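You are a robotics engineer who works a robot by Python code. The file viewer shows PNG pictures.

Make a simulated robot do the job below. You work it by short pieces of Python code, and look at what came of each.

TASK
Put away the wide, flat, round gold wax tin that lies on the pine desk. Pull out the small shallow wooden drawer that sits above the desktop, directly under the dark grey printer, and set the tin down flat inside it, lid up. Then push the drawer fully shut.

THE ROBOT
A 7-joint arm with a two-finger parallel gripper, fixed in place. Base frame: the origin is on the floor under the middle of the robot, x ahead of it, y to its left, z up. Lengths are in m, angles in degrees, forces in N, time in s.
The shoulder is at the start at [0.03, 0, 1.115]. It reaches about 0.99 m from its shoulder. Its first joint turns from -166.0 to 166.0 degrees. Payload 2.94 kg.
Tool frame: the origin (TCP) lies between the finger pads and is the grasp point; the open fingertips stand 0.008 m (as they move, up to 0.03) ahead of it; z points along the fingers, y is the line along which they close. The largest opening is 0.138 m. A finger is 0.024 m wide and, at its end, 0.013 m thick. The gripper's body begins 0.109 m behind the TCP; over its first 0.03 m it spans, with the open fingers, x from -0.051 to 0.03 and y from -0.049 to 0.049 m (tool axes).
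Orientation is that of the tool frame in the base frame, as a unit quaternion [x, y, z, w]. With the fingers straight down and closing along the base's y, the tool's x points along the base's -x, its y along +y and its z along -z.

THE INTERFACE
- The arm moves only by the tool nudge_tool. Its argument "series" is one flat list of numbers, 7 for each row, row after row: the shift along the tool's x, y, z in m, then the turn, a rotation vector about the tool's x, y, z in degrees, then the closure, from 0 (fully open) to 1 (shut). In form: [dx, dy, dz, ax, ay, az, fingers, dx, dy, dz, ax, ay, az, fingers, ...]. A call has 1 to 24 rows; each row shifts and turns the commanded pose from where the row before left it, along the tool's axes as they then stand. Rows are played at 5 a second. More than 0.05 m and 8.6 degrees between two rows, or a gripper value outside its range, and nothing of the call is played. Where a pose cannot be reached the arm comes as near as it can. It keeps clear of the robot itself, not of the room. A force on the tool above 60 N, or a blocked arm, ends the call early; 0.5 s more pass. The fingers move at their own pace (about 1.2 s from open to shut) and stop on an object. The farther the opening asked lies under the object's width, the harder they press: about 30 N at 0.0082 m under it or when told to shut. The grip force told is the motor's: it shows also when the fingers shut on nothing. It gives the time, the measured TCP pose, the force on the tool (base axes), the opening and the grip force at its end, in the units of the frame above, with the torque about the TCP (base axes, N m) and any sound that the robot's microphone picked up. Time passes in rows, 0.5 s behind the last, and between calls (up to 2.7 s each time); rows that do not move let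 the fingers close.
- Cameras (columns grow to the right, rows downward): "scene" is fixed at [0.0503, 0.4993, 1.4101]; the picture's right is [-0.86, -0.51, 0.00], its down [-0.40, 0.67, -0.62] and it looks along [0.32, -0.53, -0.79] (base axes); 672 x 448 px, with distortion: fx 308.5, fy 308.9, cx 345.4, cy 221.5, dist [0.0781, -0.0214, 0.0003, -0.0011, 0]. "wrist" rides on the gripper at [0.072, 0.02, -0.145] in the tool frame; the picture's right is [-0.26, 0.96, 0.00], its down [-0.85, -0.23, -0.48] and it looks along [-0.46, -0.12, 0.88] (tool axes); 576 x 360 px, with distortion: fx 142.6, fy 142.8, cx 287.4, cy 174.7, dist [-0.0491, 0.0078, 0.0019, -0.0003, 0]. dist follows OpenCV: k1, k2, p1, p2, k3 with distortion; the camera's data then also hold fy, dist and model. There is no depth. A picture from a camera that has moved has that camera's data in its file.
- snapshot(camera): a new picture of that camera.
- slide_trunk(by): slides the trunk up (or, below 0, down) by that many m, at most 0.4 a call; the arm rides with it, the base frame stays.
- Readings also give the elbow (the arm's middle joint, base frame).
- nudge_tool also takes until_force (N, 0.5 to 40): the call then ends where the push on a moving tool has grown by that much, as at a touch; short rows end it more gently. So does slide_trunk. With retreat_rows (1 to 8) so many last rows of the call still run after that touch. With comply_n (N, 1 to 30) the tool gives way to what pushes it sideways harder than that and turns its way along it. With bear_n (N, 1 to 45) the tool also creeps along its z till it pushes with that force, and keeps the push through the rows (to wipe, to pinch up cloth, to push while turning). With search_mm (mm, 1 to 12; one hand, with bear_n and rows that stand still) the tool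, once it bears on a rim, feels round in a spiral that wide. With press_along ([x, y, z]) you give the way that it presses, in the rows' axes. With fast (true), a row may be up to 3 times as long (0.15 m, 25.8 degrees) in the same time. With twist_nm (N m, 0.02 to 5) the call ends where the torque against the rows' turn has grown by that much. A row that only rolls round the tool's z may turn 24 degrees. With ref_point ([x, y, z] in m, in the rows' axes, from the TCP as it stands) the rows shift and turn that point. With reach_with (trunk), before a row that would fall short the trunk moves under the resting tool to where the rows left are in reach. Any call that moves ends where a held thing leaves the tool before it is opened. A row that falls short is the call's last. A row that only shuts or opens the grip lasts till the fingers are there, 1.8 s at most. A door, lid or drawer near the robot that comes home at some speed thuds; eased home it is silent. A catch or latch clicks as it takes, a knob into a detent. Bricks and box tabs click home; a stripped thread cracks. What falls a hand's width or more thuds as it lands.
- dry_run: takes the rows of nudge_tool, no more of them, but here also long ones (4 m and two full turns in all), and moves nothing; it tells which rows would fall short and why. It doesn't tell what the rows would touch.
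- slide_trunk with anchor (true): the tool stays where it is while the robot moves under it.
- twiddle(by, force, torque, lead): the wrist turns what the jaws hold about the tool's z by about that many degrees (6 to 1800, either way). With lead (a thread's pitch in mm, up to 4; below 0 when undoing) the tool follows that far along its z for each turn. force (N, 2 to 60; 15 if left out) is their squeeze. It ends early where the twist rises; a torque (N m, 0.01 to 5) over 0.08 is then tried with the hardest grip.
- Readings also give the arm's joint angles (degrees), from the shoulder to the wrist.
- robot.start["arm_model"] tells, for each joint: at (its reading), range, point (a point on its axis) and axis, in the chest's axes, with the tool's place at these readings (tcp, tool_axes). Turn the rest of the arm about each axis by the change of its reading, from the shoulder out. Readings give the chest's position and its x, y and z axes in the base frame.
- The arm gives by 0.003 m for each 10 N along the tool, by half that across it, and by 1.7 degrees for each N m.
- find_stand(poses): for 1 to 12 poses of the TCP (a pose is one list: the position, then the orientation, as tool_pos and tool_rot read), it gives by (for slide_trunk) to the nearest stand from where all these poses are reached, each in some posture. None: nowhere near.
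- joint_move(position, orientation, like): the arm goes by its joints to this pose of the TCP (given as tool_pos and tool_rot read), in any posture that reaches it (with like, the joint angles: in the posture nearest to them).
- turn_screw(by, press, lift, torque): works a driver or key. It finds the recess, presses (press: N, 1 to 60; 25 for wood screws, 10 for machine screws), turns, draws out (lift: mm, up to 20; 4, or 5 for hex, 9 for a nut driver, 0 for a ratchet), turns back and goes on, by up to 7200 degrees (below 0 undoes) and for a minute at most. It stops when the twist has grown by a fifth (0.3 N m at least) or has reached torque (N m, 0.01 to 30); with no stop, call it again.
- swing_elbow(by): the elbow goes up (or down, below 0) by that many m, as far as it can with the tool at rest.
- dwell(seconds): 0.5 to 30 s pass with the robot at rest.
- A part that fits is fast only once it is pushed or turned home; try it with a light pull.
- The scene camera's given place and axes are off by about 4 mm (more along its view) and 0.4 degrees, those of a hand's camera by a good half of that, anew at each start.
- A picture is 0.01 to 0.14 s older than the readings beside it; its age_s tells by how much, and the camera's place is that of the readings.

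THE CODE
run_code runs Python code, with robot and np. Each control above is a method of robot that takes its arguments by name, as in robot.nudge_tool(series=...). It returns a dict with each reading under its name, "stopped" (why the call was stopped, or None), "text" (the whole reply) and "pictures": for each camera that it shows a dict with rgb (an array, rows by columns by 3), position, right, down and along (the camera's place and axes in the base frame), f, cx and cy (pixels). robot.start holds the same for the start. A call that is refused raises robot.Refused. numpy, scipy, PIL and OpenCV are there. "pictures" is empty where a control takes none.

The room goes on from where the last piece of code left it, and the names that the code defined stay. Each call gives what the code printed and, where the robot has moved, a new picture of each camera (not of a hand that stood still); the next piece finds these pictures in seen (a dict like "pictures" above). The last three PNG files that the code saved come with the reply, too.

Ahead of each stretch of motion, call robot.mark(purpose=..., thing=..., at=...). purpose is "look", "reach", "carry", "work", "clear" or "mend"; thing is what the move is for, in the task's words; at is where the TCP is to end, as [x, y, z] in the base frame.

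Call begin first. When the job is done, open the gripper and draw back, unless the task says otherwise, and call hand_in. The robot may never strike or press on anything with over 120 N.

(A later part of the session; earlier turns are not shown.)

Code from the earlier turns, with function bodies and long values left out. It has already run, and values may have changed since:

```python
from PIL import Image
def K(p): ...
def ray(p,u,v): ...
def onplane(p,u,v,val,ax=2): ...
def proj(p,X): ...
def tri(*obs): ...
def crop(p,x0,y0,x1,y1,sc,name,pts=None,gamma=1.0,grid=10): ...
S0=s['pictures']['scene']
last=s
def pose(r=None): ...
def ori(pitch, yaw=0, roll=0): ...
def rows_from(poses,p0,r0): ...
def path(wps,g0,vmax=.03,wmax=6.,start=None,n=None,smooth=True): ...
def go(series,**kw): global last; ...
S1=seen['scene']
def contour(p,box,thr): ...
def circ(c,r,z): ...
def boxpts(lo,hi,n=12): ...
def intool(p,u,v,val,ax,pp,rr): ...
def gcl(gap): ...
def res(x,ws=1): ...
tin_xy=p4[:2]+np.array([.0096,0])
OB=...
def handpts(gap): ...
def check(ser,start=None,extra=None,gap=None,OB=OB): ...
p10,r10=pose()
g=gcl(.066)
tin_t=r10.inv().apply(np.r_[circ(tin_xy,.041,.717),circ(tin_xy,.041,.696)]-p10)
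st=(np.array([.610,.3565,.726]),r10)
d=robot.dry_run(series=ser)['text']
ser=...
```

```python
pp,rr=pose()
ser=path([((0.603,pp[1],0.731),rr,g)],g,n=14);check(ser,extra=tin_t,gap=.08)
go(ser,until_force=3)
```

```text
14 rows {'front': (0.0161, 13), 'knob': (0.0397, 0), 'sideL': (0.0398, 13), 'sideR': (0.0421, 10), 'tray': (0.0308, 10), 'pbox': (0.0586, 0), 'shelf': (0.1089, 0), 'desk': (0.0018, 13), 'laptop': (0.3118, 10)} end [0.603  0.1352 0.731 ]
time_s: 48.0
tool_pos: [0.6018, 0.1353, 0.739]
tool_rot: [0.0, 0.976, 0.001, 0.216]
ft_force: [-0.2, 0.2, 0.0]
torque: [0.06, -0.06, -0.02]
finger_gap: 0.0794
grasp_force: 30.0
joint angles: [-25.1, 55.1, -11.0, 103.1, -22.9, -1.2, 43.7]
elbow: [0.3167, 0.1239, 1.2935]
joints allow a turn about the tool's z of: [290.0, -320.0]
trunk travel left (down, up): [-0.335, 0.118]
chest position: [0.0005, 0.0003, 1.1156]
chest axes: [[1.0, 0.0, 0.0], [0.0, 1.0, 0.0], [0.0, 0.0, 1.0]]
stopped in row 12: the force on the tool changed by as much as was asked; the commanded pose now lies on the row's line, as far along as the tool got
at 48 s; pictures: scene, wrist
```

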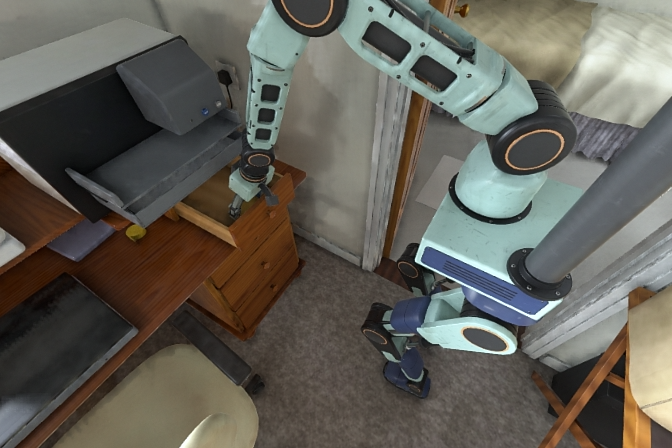

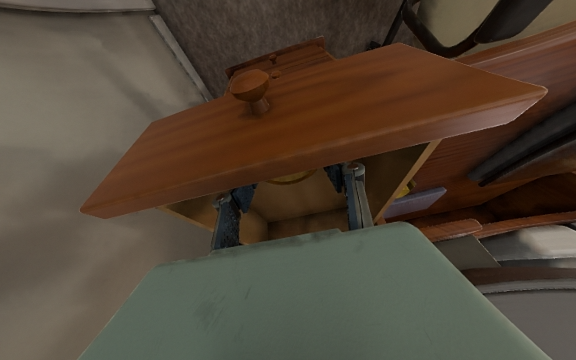

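```python
robot.mark(purpose='clear',thing='gold wax tin',at=[0.572,0.134,0.85])
go([0,0,0,0,0,0,gcl(.102)])
pp,rr=pose()
ser=path([((0.595,.135,.785),rr,gcl(.102)),((0.572,.134,.85),ori(63),gcl(.09))],gcl(.102),vmax=.022);check(ser)
go(ser)
```

```text
time_s: 48.8
tool_pos: [0.6017, 0.1352, 0.739]
tool_rot: [0.0, 0.976, 0.001, 0.216]
ft_force: [0.5, 0.2, -0.3]
mean force: [0.1, -0.03, -0.14]
torque: [0.01, 0.01, -0.01]
finger_gap: 0.1016
grasp_force: 0.1
joint angles: [-25.1, 55.1, -11.0, 103.1, -22.9, -1.2, 43.7]
elbow: [0.3167, 0.1239, 1.2935]
joints allow a turn about the tool's z of: [290.0, -320.0]
trunk travel left (down, up): [-0.335, 0.118]
chest position: [0.0005, 0.0003, 1.1157]
chest axes: [[1.0, 0.0, 0.0], [0.0, 1.0, 0.0], [0.0, 0.0, 1.0]]
8 rows {'front': (0.0181, 0), 'knob': (0.0489, 0), 'sideL': (0.0288, 0), 'sideR': (0.031, 2), 'tray': (0.0327, 0), 'pbox': (0.056, 4), 'shelf': (0.135, 3), 'desk': (0.0217, 0), 'laptop': (0.301, 0)} end [0.572 0.134 0.85 ]
time_s: 50.8
tool_pos: [0.5736, 0.1329, 0.8498]
tool_rot: [-0.001, 0.973, 0.001, 0.23]
ft_force: [0.0, 0.1, 0.5]
torque: [0.02, 0.01, 0.02]
finger_gap: 0.0896
grasp_force: 0.1
joint angles: [-26.8, 37.3, -11.4, 114.5, -23.0, 3.8, 41.8]
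elbow: [0.2502, 0.1042, 1.3793]
joints allow a turn about the tool's z of: [220.0, -260.0]
trunk travel left (down, up): [-0.335, 0.118]
chest position: [0.0004, 0.0003, 1.1157]
chest axes: [[1.0, 0.0, 0.0001], [0.0, 1.0, 0.0], [-0.0001, 0.0, 1.0]]
at 51 s; pictures: scene, wrist
```

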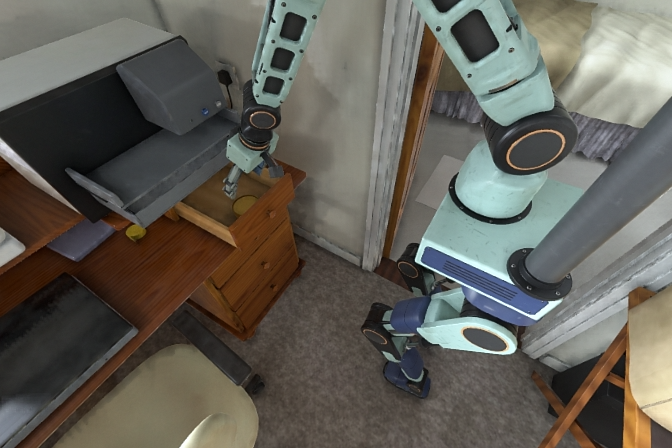

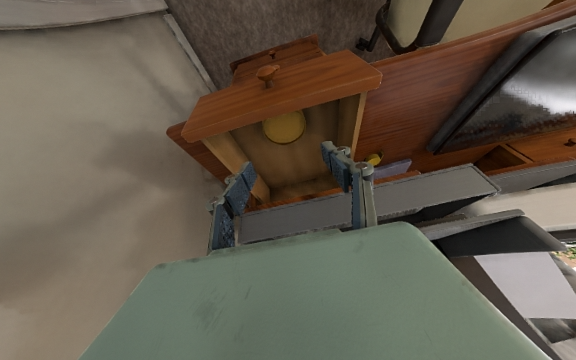

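```python
W11=seen['wrist'];S11=seen['scene']
c=(.606,.134)
crop(W11,230,50,350,165,9,'a.png',pts=proj(W11,np.r_[circ(c,.0405,.727),[[.5,.1335,.748]]]),gamma=.6)
crop(S11,215,170,300,250,12,'b.png',pts=proj(S11,np.r_[circ(c,.0405,.727),[[.5,.1335,.748]]]),gamma=.6)
ser=path([((0.485,.1335,.845),ori(52),.7),((0.448,.1335,.80),ori(43),1),((0.452,.1335,.759),ori(40),1)],gcl(.09),vmax=.02);check(ser)
print(robot.dry_run(series=ser)['text'])
```

```text
13 rows {'front': (0.0199, 4), 'knob': (0.0124, 12), 'sideL': (0.0608, 0), 'sideR': (0.0591, 0), 'tray': (0.0485, 0), 'pbox': (0.0656, 0), 'shelf': (0.1527, 0), 'desk': (0.0881, 12), 'laptop': (0.3321, 0)} end [0.452  0.1335 0.759 ]
every row is in reach
at 51 s; pictures: scene, wrist, a.png, b.png
```

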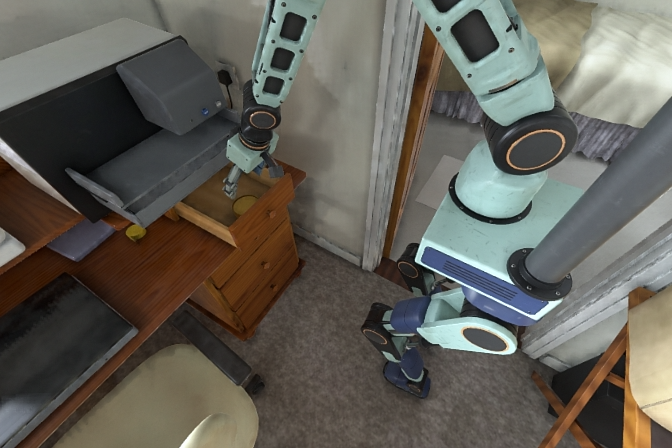

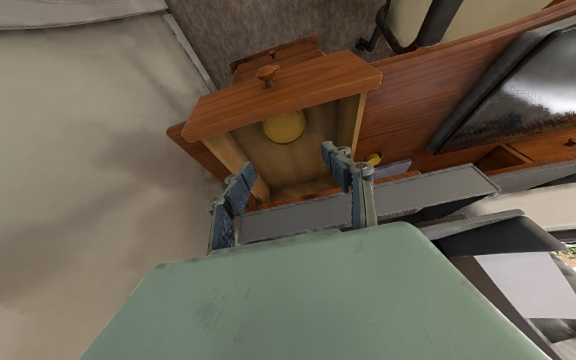

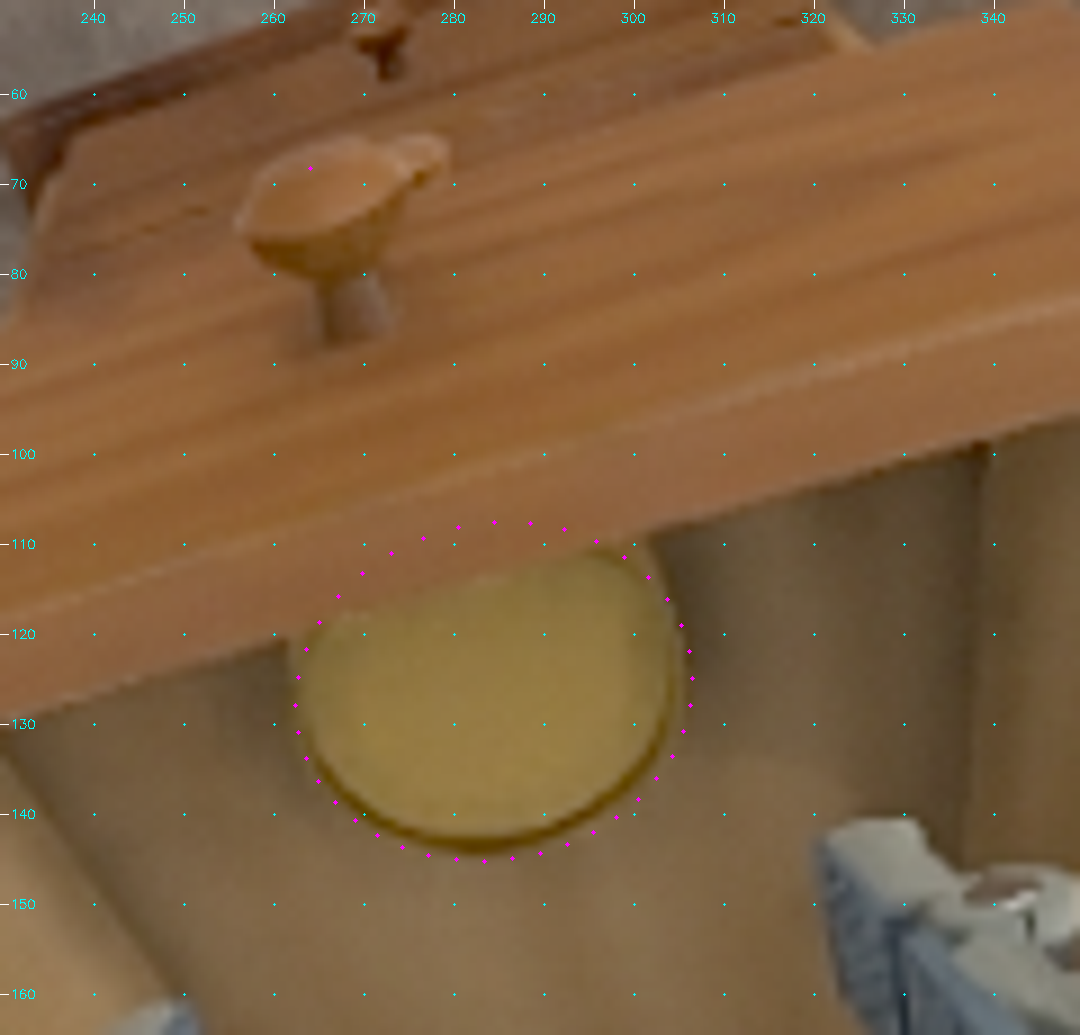

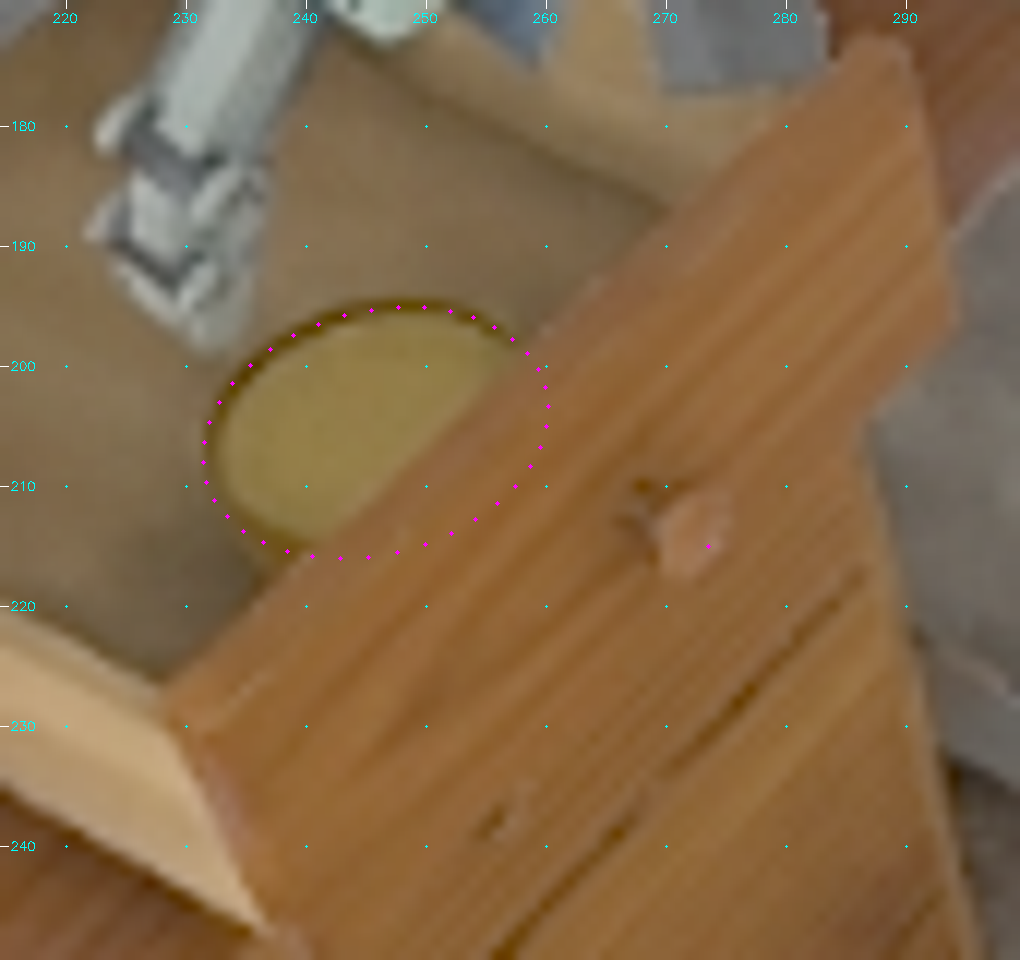

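```python
ser=path([((0.487,.1335,.85),ori(52),.7),((0.452,.1335,.80),ori(43),1),((0.456,.1335,.759),ori(40),1)],gcl(.09),vmax=.02);check(ser)
robot.mark(purpose='reach',thing='knob of the small shallow drawer',at=[0.456,0.1335,0.759])
go(ser)
W12=robot.snapshot(camera='wrist')['pictures']['wrist']
crop(W12,235,115,340,205,11,'a.png',gamma=.6)
```

```text
13 rows {'front': (0.0231, 4), 'knob': (0.0084, 12), 'sideL': (0.0609, 0), 'sideR': (0.0592, 0), 'tray': (0.0485, 0), 'pbox': (0.0656, 0), 'shelf': (0.1527, 0), 'desk': (0.0849, 12), 'laptop': (0.3322, 0)} end [0.456  0.1335 0.759 ]
time_s: 53.9
tool_pos: [0.4549, 0.1328, 0.7592]
tool_rot: [0.0, 0.906, -0.004, 0.424]
ft_force: [-0.3, 0.9, 0.8]
torque: [-0.01, 0.02, 0.0]
finger_gap: 0.0
grasp_force: 22.2
joint angles: [-70.4, 68.4, -33.3, 138.9, 17.5, -50.1, 49.7]
elbow: [0.1628, 0.3185, 1.2194]
joints allow a turn about the tool's z of: [260.0, -130.0]
trunk travel left (down, up): [-0.335, 0.118]
chest position: [0.0005, 0.0003, 1.1158]
chest axes: [[1.0, 0.0, 0.0], [0.0, 1.0, 0.0], [0.0, 0.0, 1.0]]
at 54 s; pictures: scene, wrist, a.png
```

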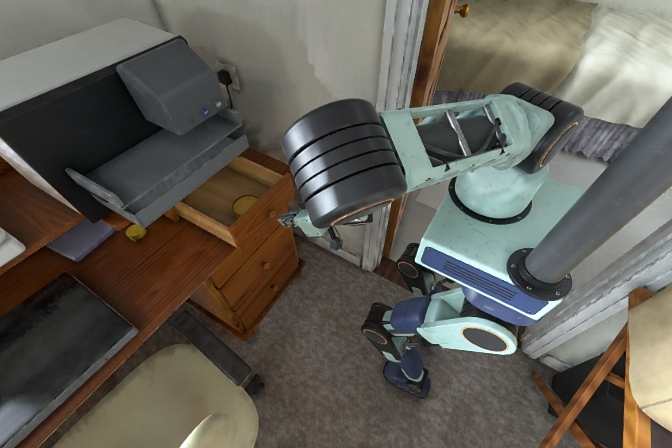

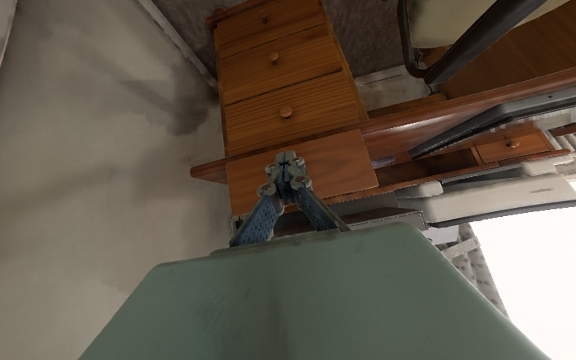

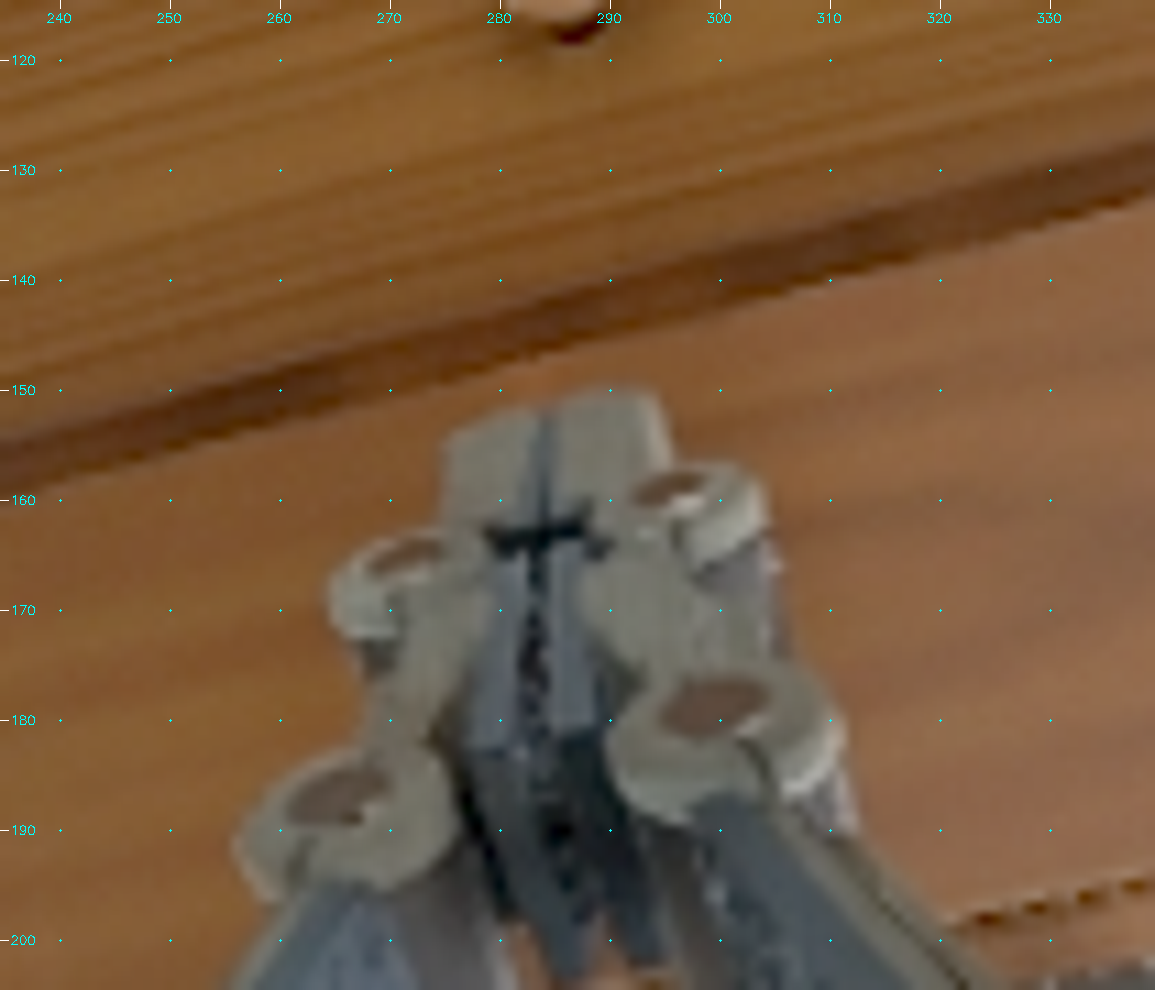

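```python
ser=path([((0.68,.1335,.759),ori(40),1)],1,n=24)
d=robot.dry_run(series=ser)['text'];print(d)
if 'every row' in d:
    robot.mark(purpose='work',thing='small shallow wooden drawer (push shut)',at=[0.701,0.1335,0.759])
    go(ser)
    if not last['stopped'] and np.linalg.norm(last['ft_force'])<10:
        go(path([((0.712,.1335,.759),ori(40),1)],1,n=12),until_force=9)
```

```text
every row is in reach
time_s: 58.9
tool_pos: [0.6828, 0.132, 0.7595]
tool_rot: [0.002, 0.907, -0.001, 0.42]
ft_force: [-0.3, 0.7, 0.7]
torque: [0.0, -0.05, -0.03]
finger_gap: 0.0
grasp_force: 22.3
joint angles: [-46.6, 70.2, -37.0, 102.5, -3.1, -28.4, 48.7]
elbow: [0.2844, 0.2395, 1.2135]
joints allow a turn about the tool's z of: [280.0, -160.0]
trunk travel left (down, up): [-0.335, 0.118]
chest position: [0.0005, 0.0003, 1.1158]
chest axes: [[1.0, 0.0, 0.0], [0.0, 1.0, 0.0], [0.0, 0.0, 1.0]]
time_s: 61.1
tool_pos: [0.6963, 0.1349, 0.7591]
tool_rot: [0.0, 0.903, 0.0, 0.431]
ft_force: [-1.4, 0.1, -1.0]
torque: [-0.09, -0.28, -0.05]
finger_gap: 0.0
grasp_force: 22.2
joint angles: [-45.9, 71.5, -37.2, 99.9, -2.3, -28.3, 48.2]
elbow: [0.2887, 0.2361, 1.2022]
joints allow a turn about the tool's z of: [280.0, -160.0]
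trunk travel left (down, up): [-0.335, 0.118]
chest position: [0.0005, 0.0004, 1.1158]
chest axes: [[1.0, 0.0, 0.0001], [0.0, 1.0, -0.0001], [-0.0001, 0.0001, 1.0]]
stopped in row 9: the force on the tool changed by as much as was asked; the commanded pose now lies on the row's line, as far along as the tool got
at 61 s; pictures: scene, wrist
```

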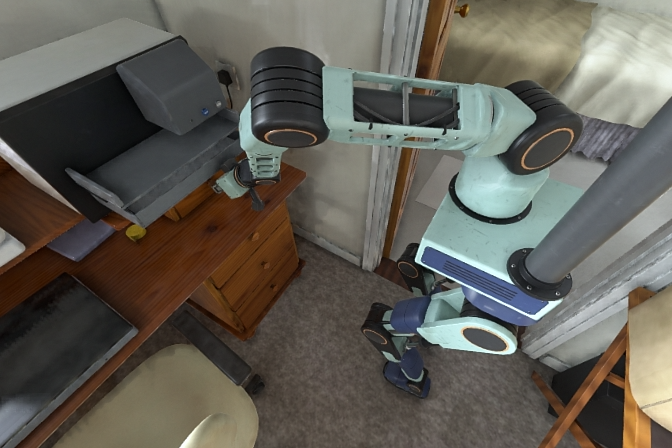

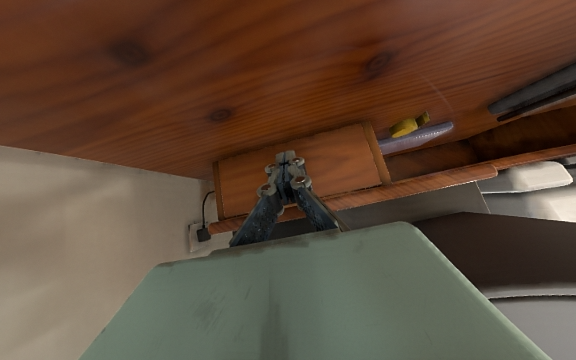

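```python
S13=seen['scene'];W13=seen['wrist']
crop(S1,158,190,208,228,16,'t1.png',gamma=.6);crop(S13,158,190,208,228,16,'t2.png',gamma=.6)
Image.fromarray(np.hstack([np.array(Image.open(f)) for f in('t1.png','t2.png')])).save('a.png')
import os;os.remove('t1.png');os.remove('t2.png')
crop(W13,200,110,410,240,7,'b.png',gamma=.6)
```

```text
at 61 s; pictures: a.png, b.png
```

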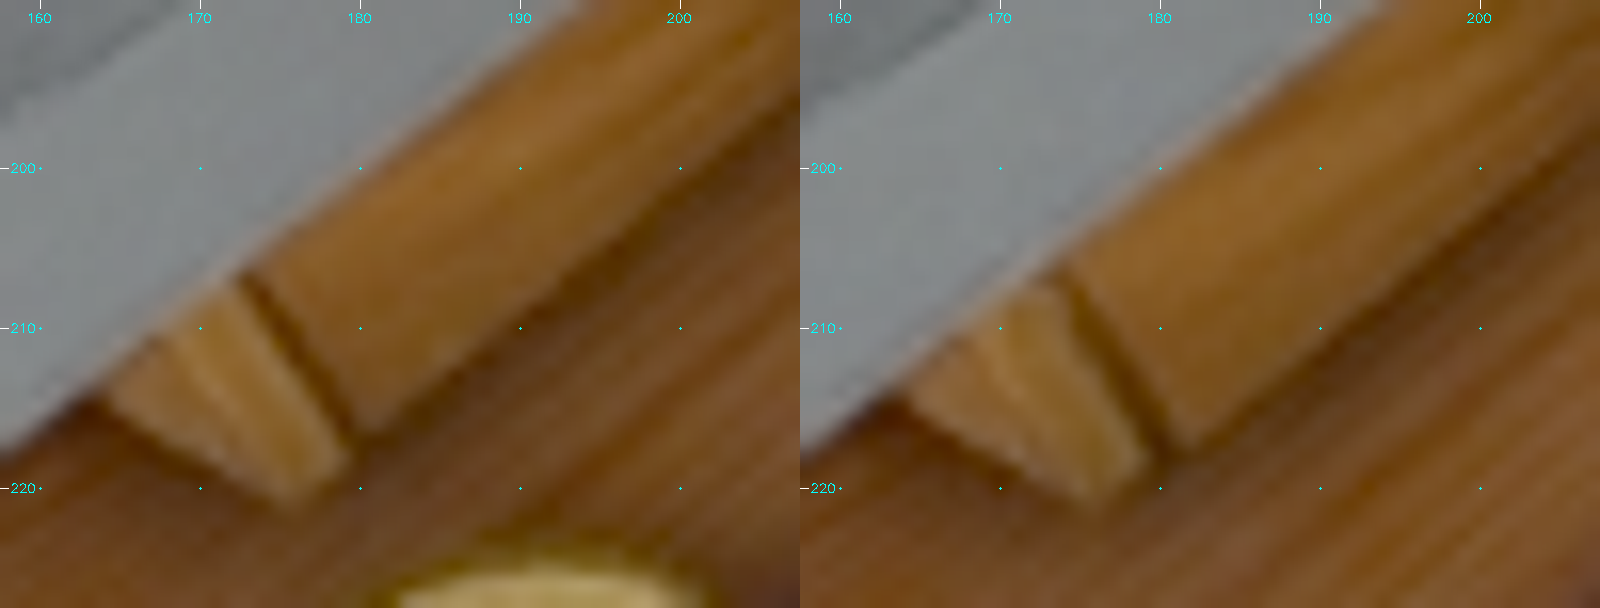

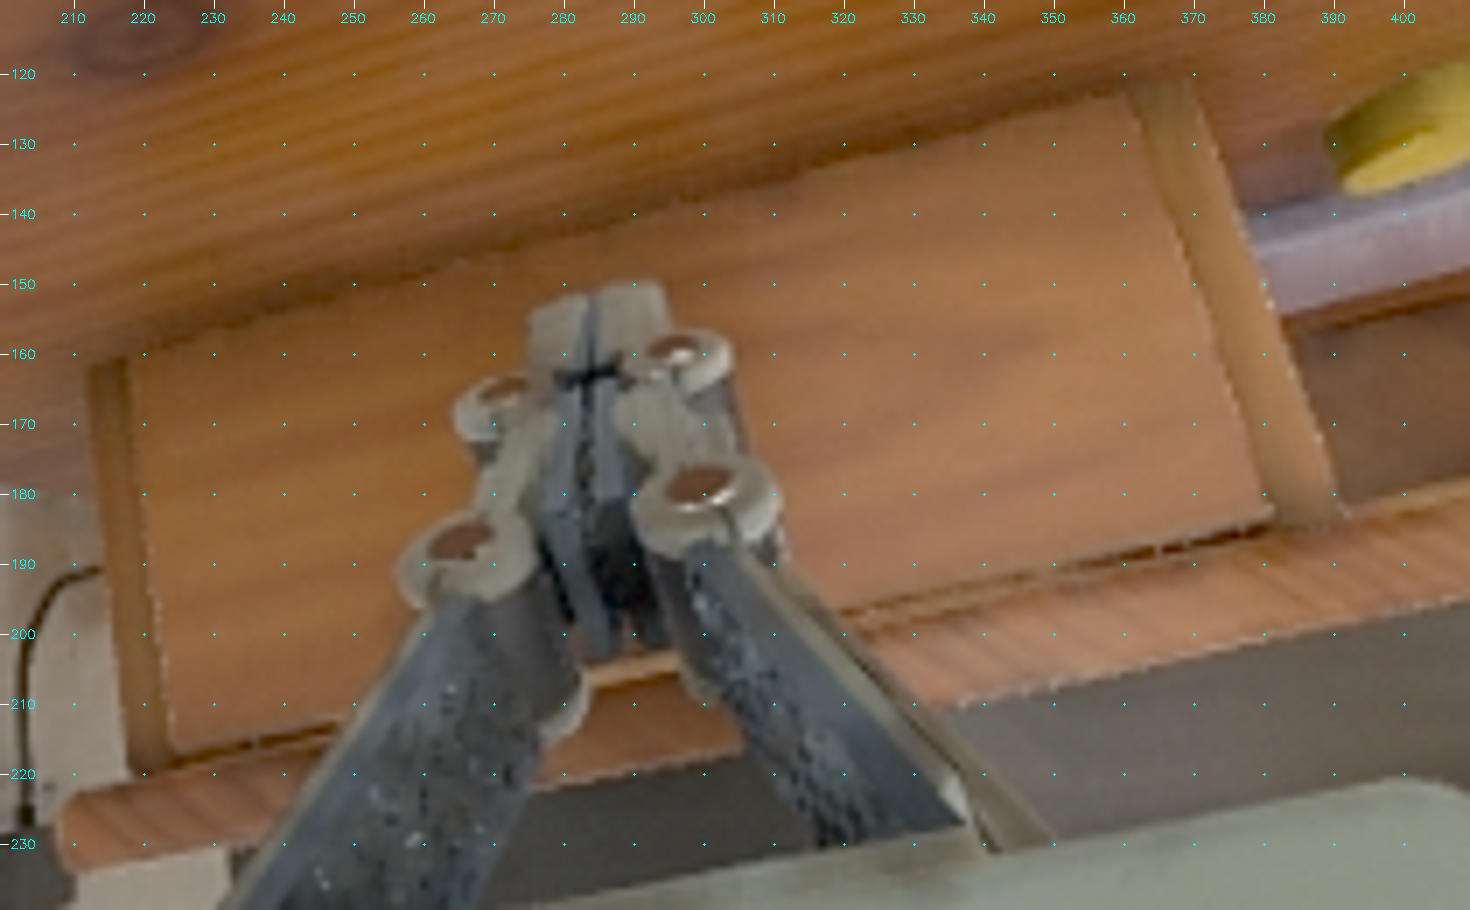

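```python
print(onplane(S1,180.5,216.3,.70),onplane(S13,181.8,217.3,.70))
pp,rr=pose()
robot.mark(purpose='work',thing='small shallow wooden drawer (press fully home)',at=[0.702,0.134,0.759])
go(path([(pp+[.018,0,0],rr,1)],1,n=10),until_force=22)
S14=robot.snapshot(camera='scene')['pictures']['scene'];W14=robot.snapshot(camera='wrist')['pictures']['wrist']
def cmp(A,B,box,sc,name):
    crop(A,*box,sc,'t1.png',gamma=.6);crop(B,*box,sc,'t2.png',gamma=.6)
    Image.fromarray(np.hstack([np.array(Image.open(f)) for f in('t1.png','t2.png')])).save(name);os.remove('t1.png');os.remove('t2.png')
cmp(S1,S14,(158,190,208,228),16,'a.png')
crop(W14,200,110,410,240,7,'b.png',gamma=.6)
```

```text
[0.7585 0.2479 0.7   ] [0.7525 0.2486 0.7   ]
time_s: 63.4
tool_pos: [0.7036, 0.1349, 0.7612]
tool_rot: [0.001, 0.888, -0.001, 0.461]
ft_force: [-6.2, 0.0, -0.9]
torque: [-0.15, -0.55, -0.11]
finger_gap: 0.0
grasp_force: 22.2
joint angles: [-47.7, 74.4, -39.2, 99.4, 2.6, -31.4, 47.4]
elbow: [0.279, 0.2484, 1.1857]
joints allow a turn about the tool's z of: [270.0, -150.0]
trunk travel left (down, up): [-0.335, 0.118]
chest position: [0.0001, 0.0005, 1.1158]
chest axes: [[1.0, 0.0, 0.0004], [0.0, 1.0, -0.0003], [-0.0004, 0.0003, 1.0]]
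stopped in row 9: the force on the tool changed by as much as was asked; the commanded pose now lies on the row's line, as far along as the tool got
at 63 s; pictures: scene, wrist, a.png, b.png
```

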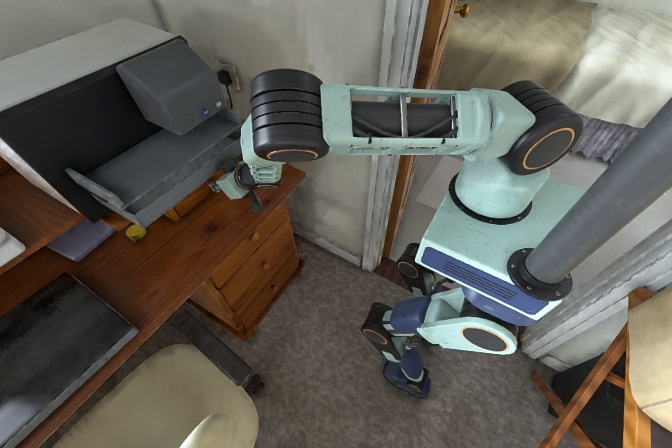

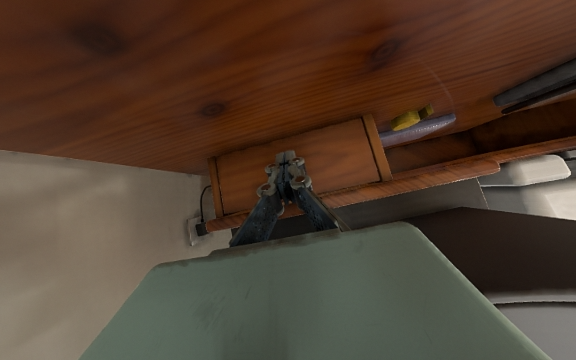

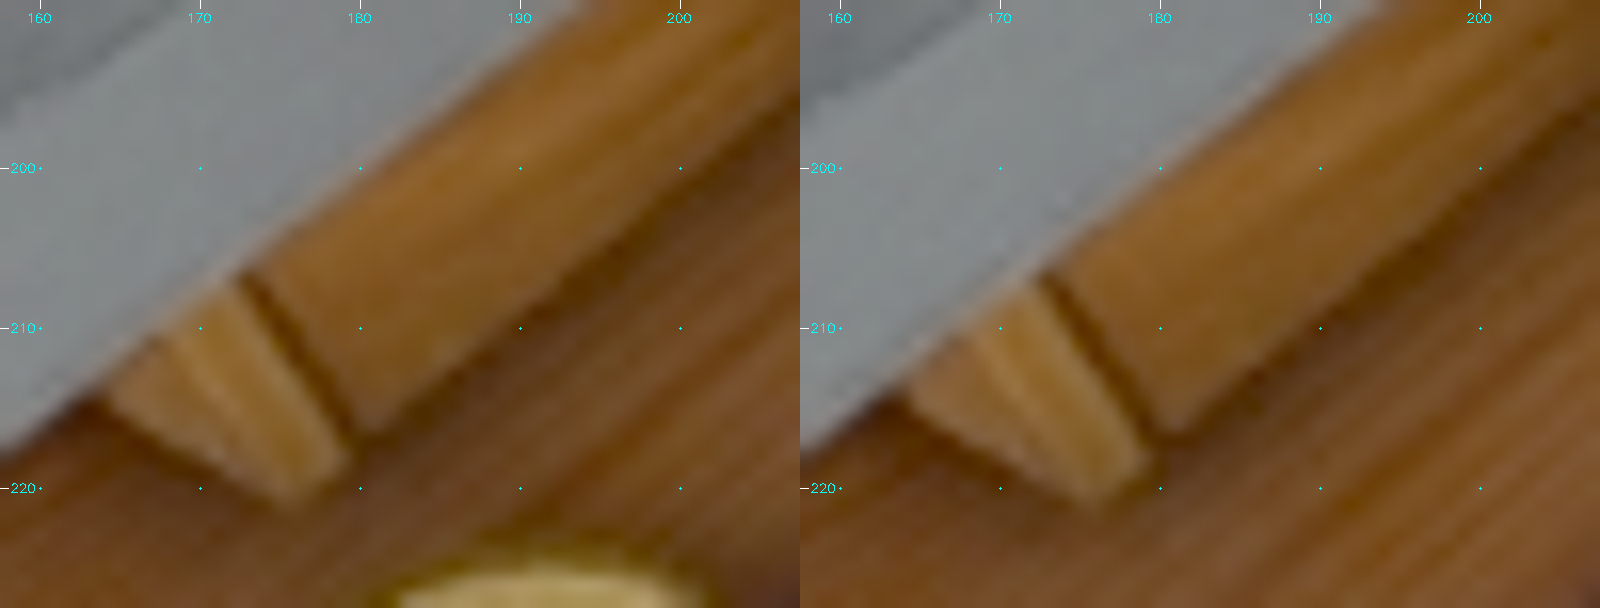

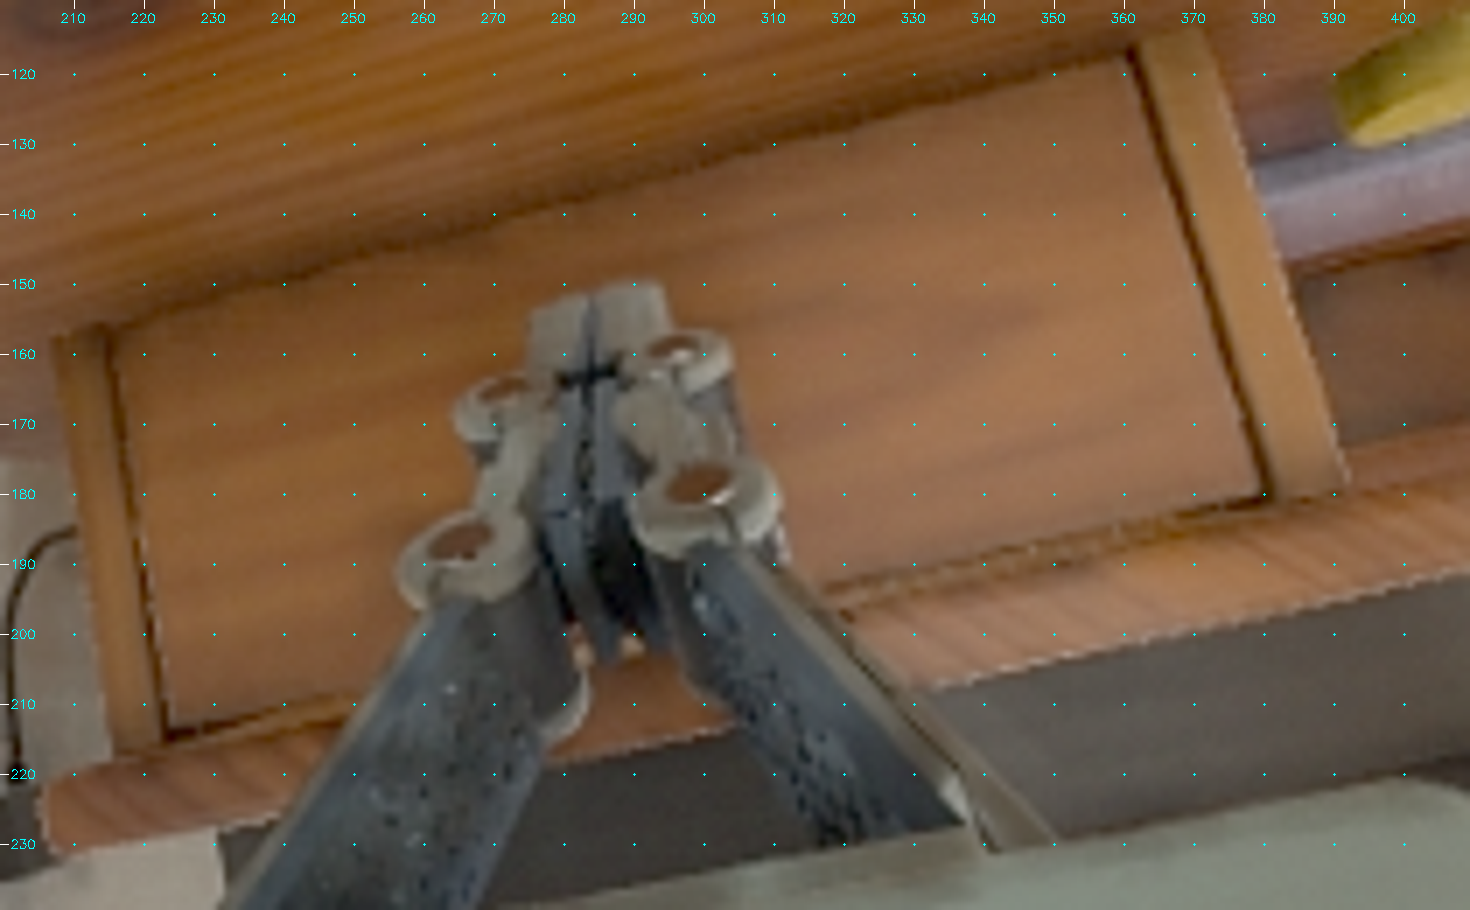

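```python
pp,rr=pose()
print('top corner of hand',pp+rr.apply([-.051,0,-.112]))
def avg(n=6): return np.mean([robot.snapshot(camera='scene')['pictures']['scene']['rgb'].astype(np.float32) for _ in range(n)],0)
now=avg()
ref=np.mean([S0['rgb'],S1['rgb']],0).astype(np.float32)
from scipy.ndimage import map_coordinates, gaussian_filter
def shift_x(ref,now,X):
    a=proj(S1,X);best=[]
    def smp(im,uv): return np.concatenate([map_coordinates(im[...,c]-gaussian_filter(im[...,c],2.5),[uv[:,1],uv[:,0]],order=3) for c in range(3)])
    A=smp(ref,a);ds=np.arange(-.008,.0081,.00025)
    cc=[np.corrcoef(A,smp(now,proj(S1,X+[d,0,0])))[0,1] for d in ds]
    return round(ds[np.argmax(cc)],5),round(max(cc),3)
Xd=np.array([[.757,y,z] for y in np.linspace(.2,.242,25) for z in np.linspace(.692,.72,16)])
Xt=np.array([[.636,y,z] for y in np.linspace(.25,.375,50) for z in np.linspace(.855,.95,40)])
print('drawer',shift_x(ref,now,Xd),'(before last push',shift_x(ref,S13['rgb'].astype(np.float32),Xd),') printer',shift_x(ref,now,Xt))
cmp(S1,S14,(180,110,290,215),7,'a.png')
```

```text
top corner of hand [0.6413 0.1352 0.8674]
drawer (np.float64(0.0), np.float64(0.992)) (before last push (np.float64(-0.00575), np.float64(0.941)) ) printer (np.float64(0.0), np.float64(0.982))
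at 63 s; pictures: a.png
```

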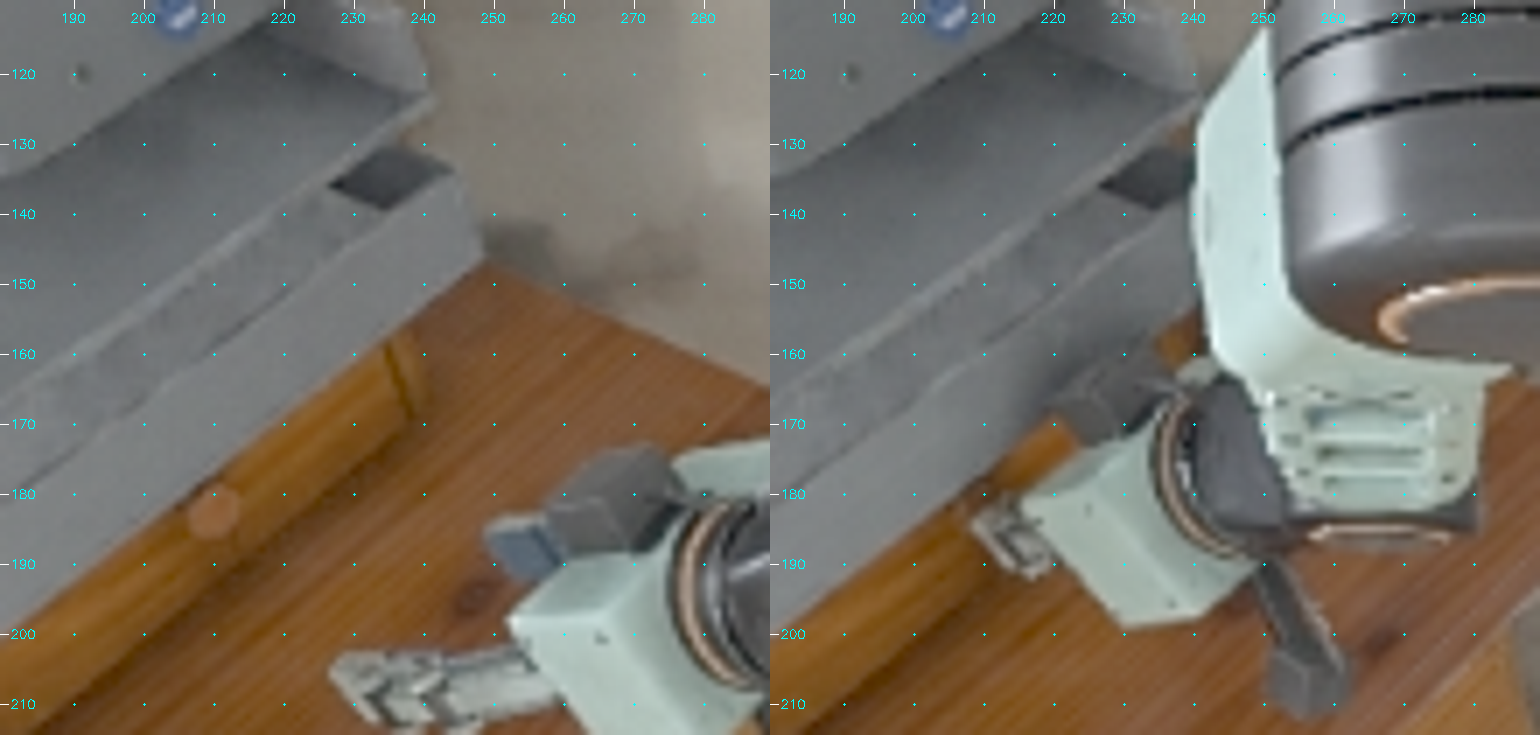

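```python
pp,rr=pose()
robot.mark(purpose='clear',thing='small shallow wooden drawer',at=[0.53,0.135,0.81])
go(path([(pp+[-.045,0,0],rr,1),((0.53,.135,.81),rr,0)],1,vmax=.02))
now=avg()
print('drawer',shift_x(ref,now,Xd),'printer',shift_x(ref,now,Xt))
S15=robot.snapshot(camera='scene')['pictures']['scene']
cmp(S1,S15,(0,10,260,350),3,'a.png')
```

```text
time_s: 66.4
tool_pos: [0.5316, 0.1361, 0.8129]
tool_rot: [0.0, 0.891, 0.002, 0.453]
ft_force: [0.7, -0.3, 0.7]
torque: [-0.02, 0.01, -0.01]
finger_gap: 0.1381
grasp_force: 0.1
joint angles: [-65.8, 62.1, -40.3, 133.2, 10.3, -44.7, 46.4]
elbow: [0.1846, 0.2903, 1.2622]
joints allow a turn about the tool's z of: [270.0, -170.0]
trunk travel left (down, up): [-0.335, 0.118]
chest position: [0.0005, 0.0003, 1.1161]
chest axes: [[1.0, 0.0, 0.0], [0.0, 1.0, 0.0], [0.0, 0.0, 1.0]]
drawer (np.float64(0.0), np.float64(0.994)) printer (np.float64(0.0), np.float64(0.986))
at 66 s; pictures: scene, wrist, a.png
```

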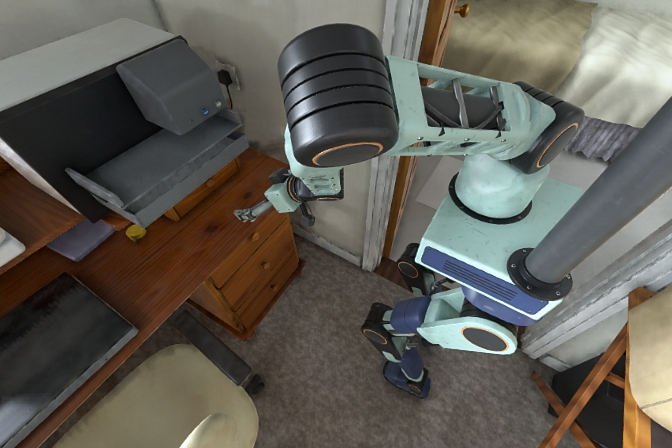

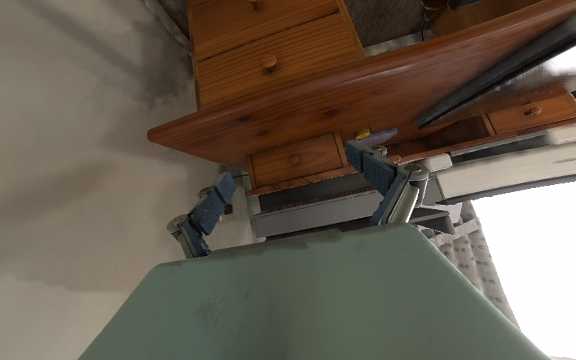

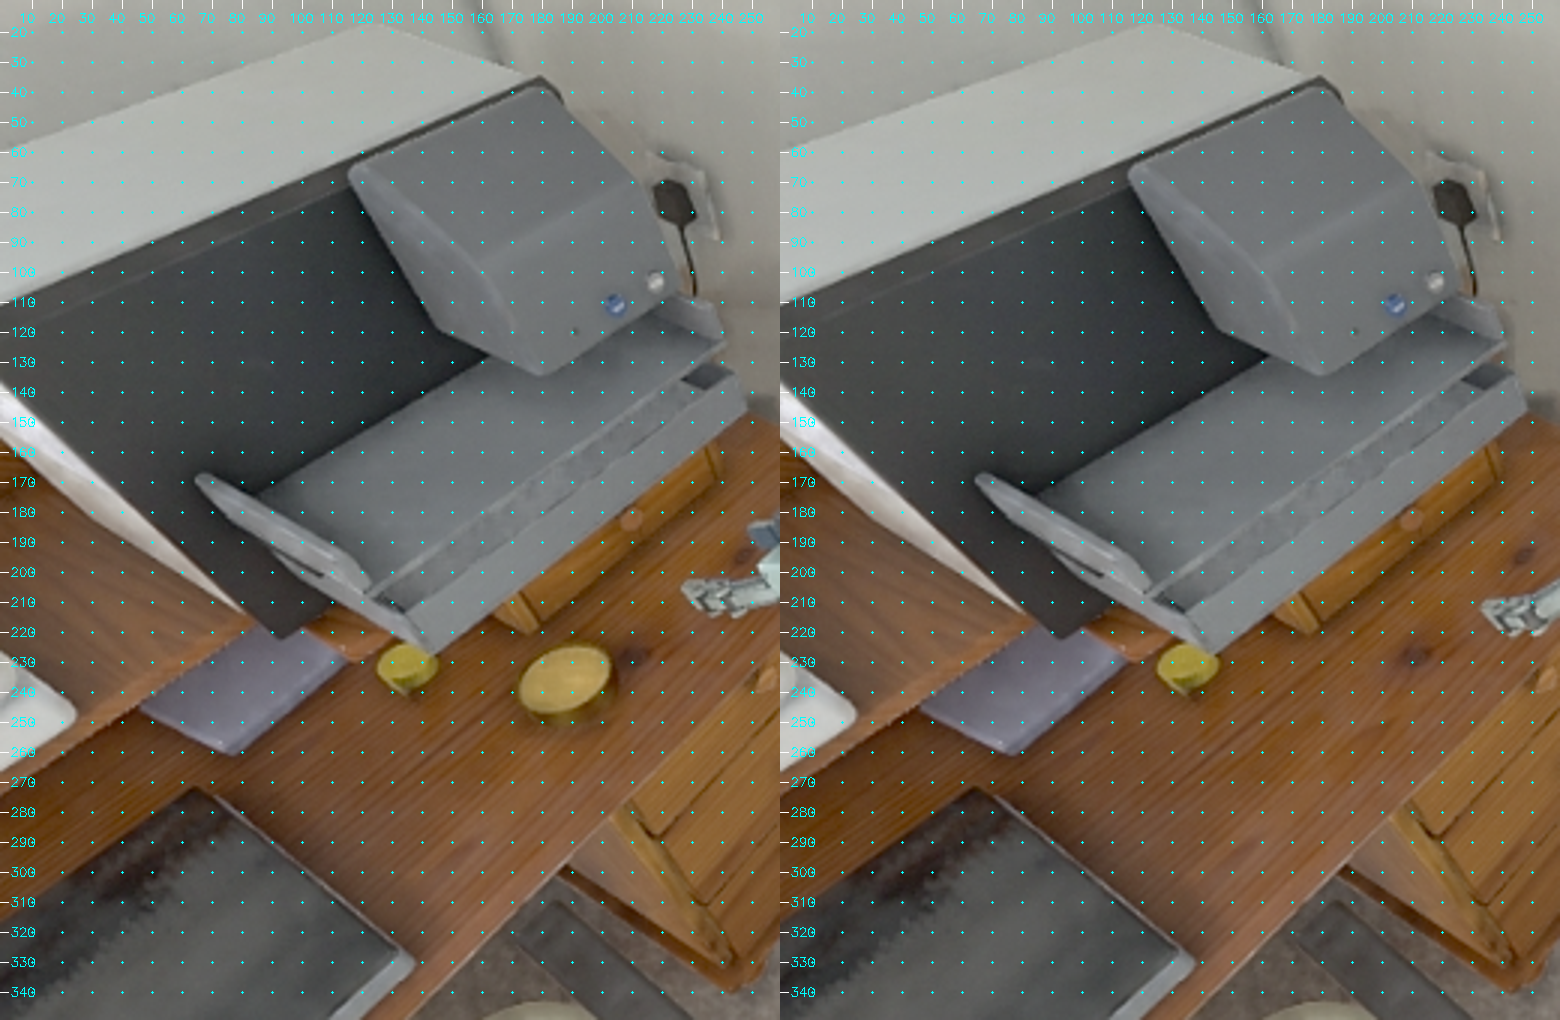

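Request:
hand_in()

```text
Handed in.
```

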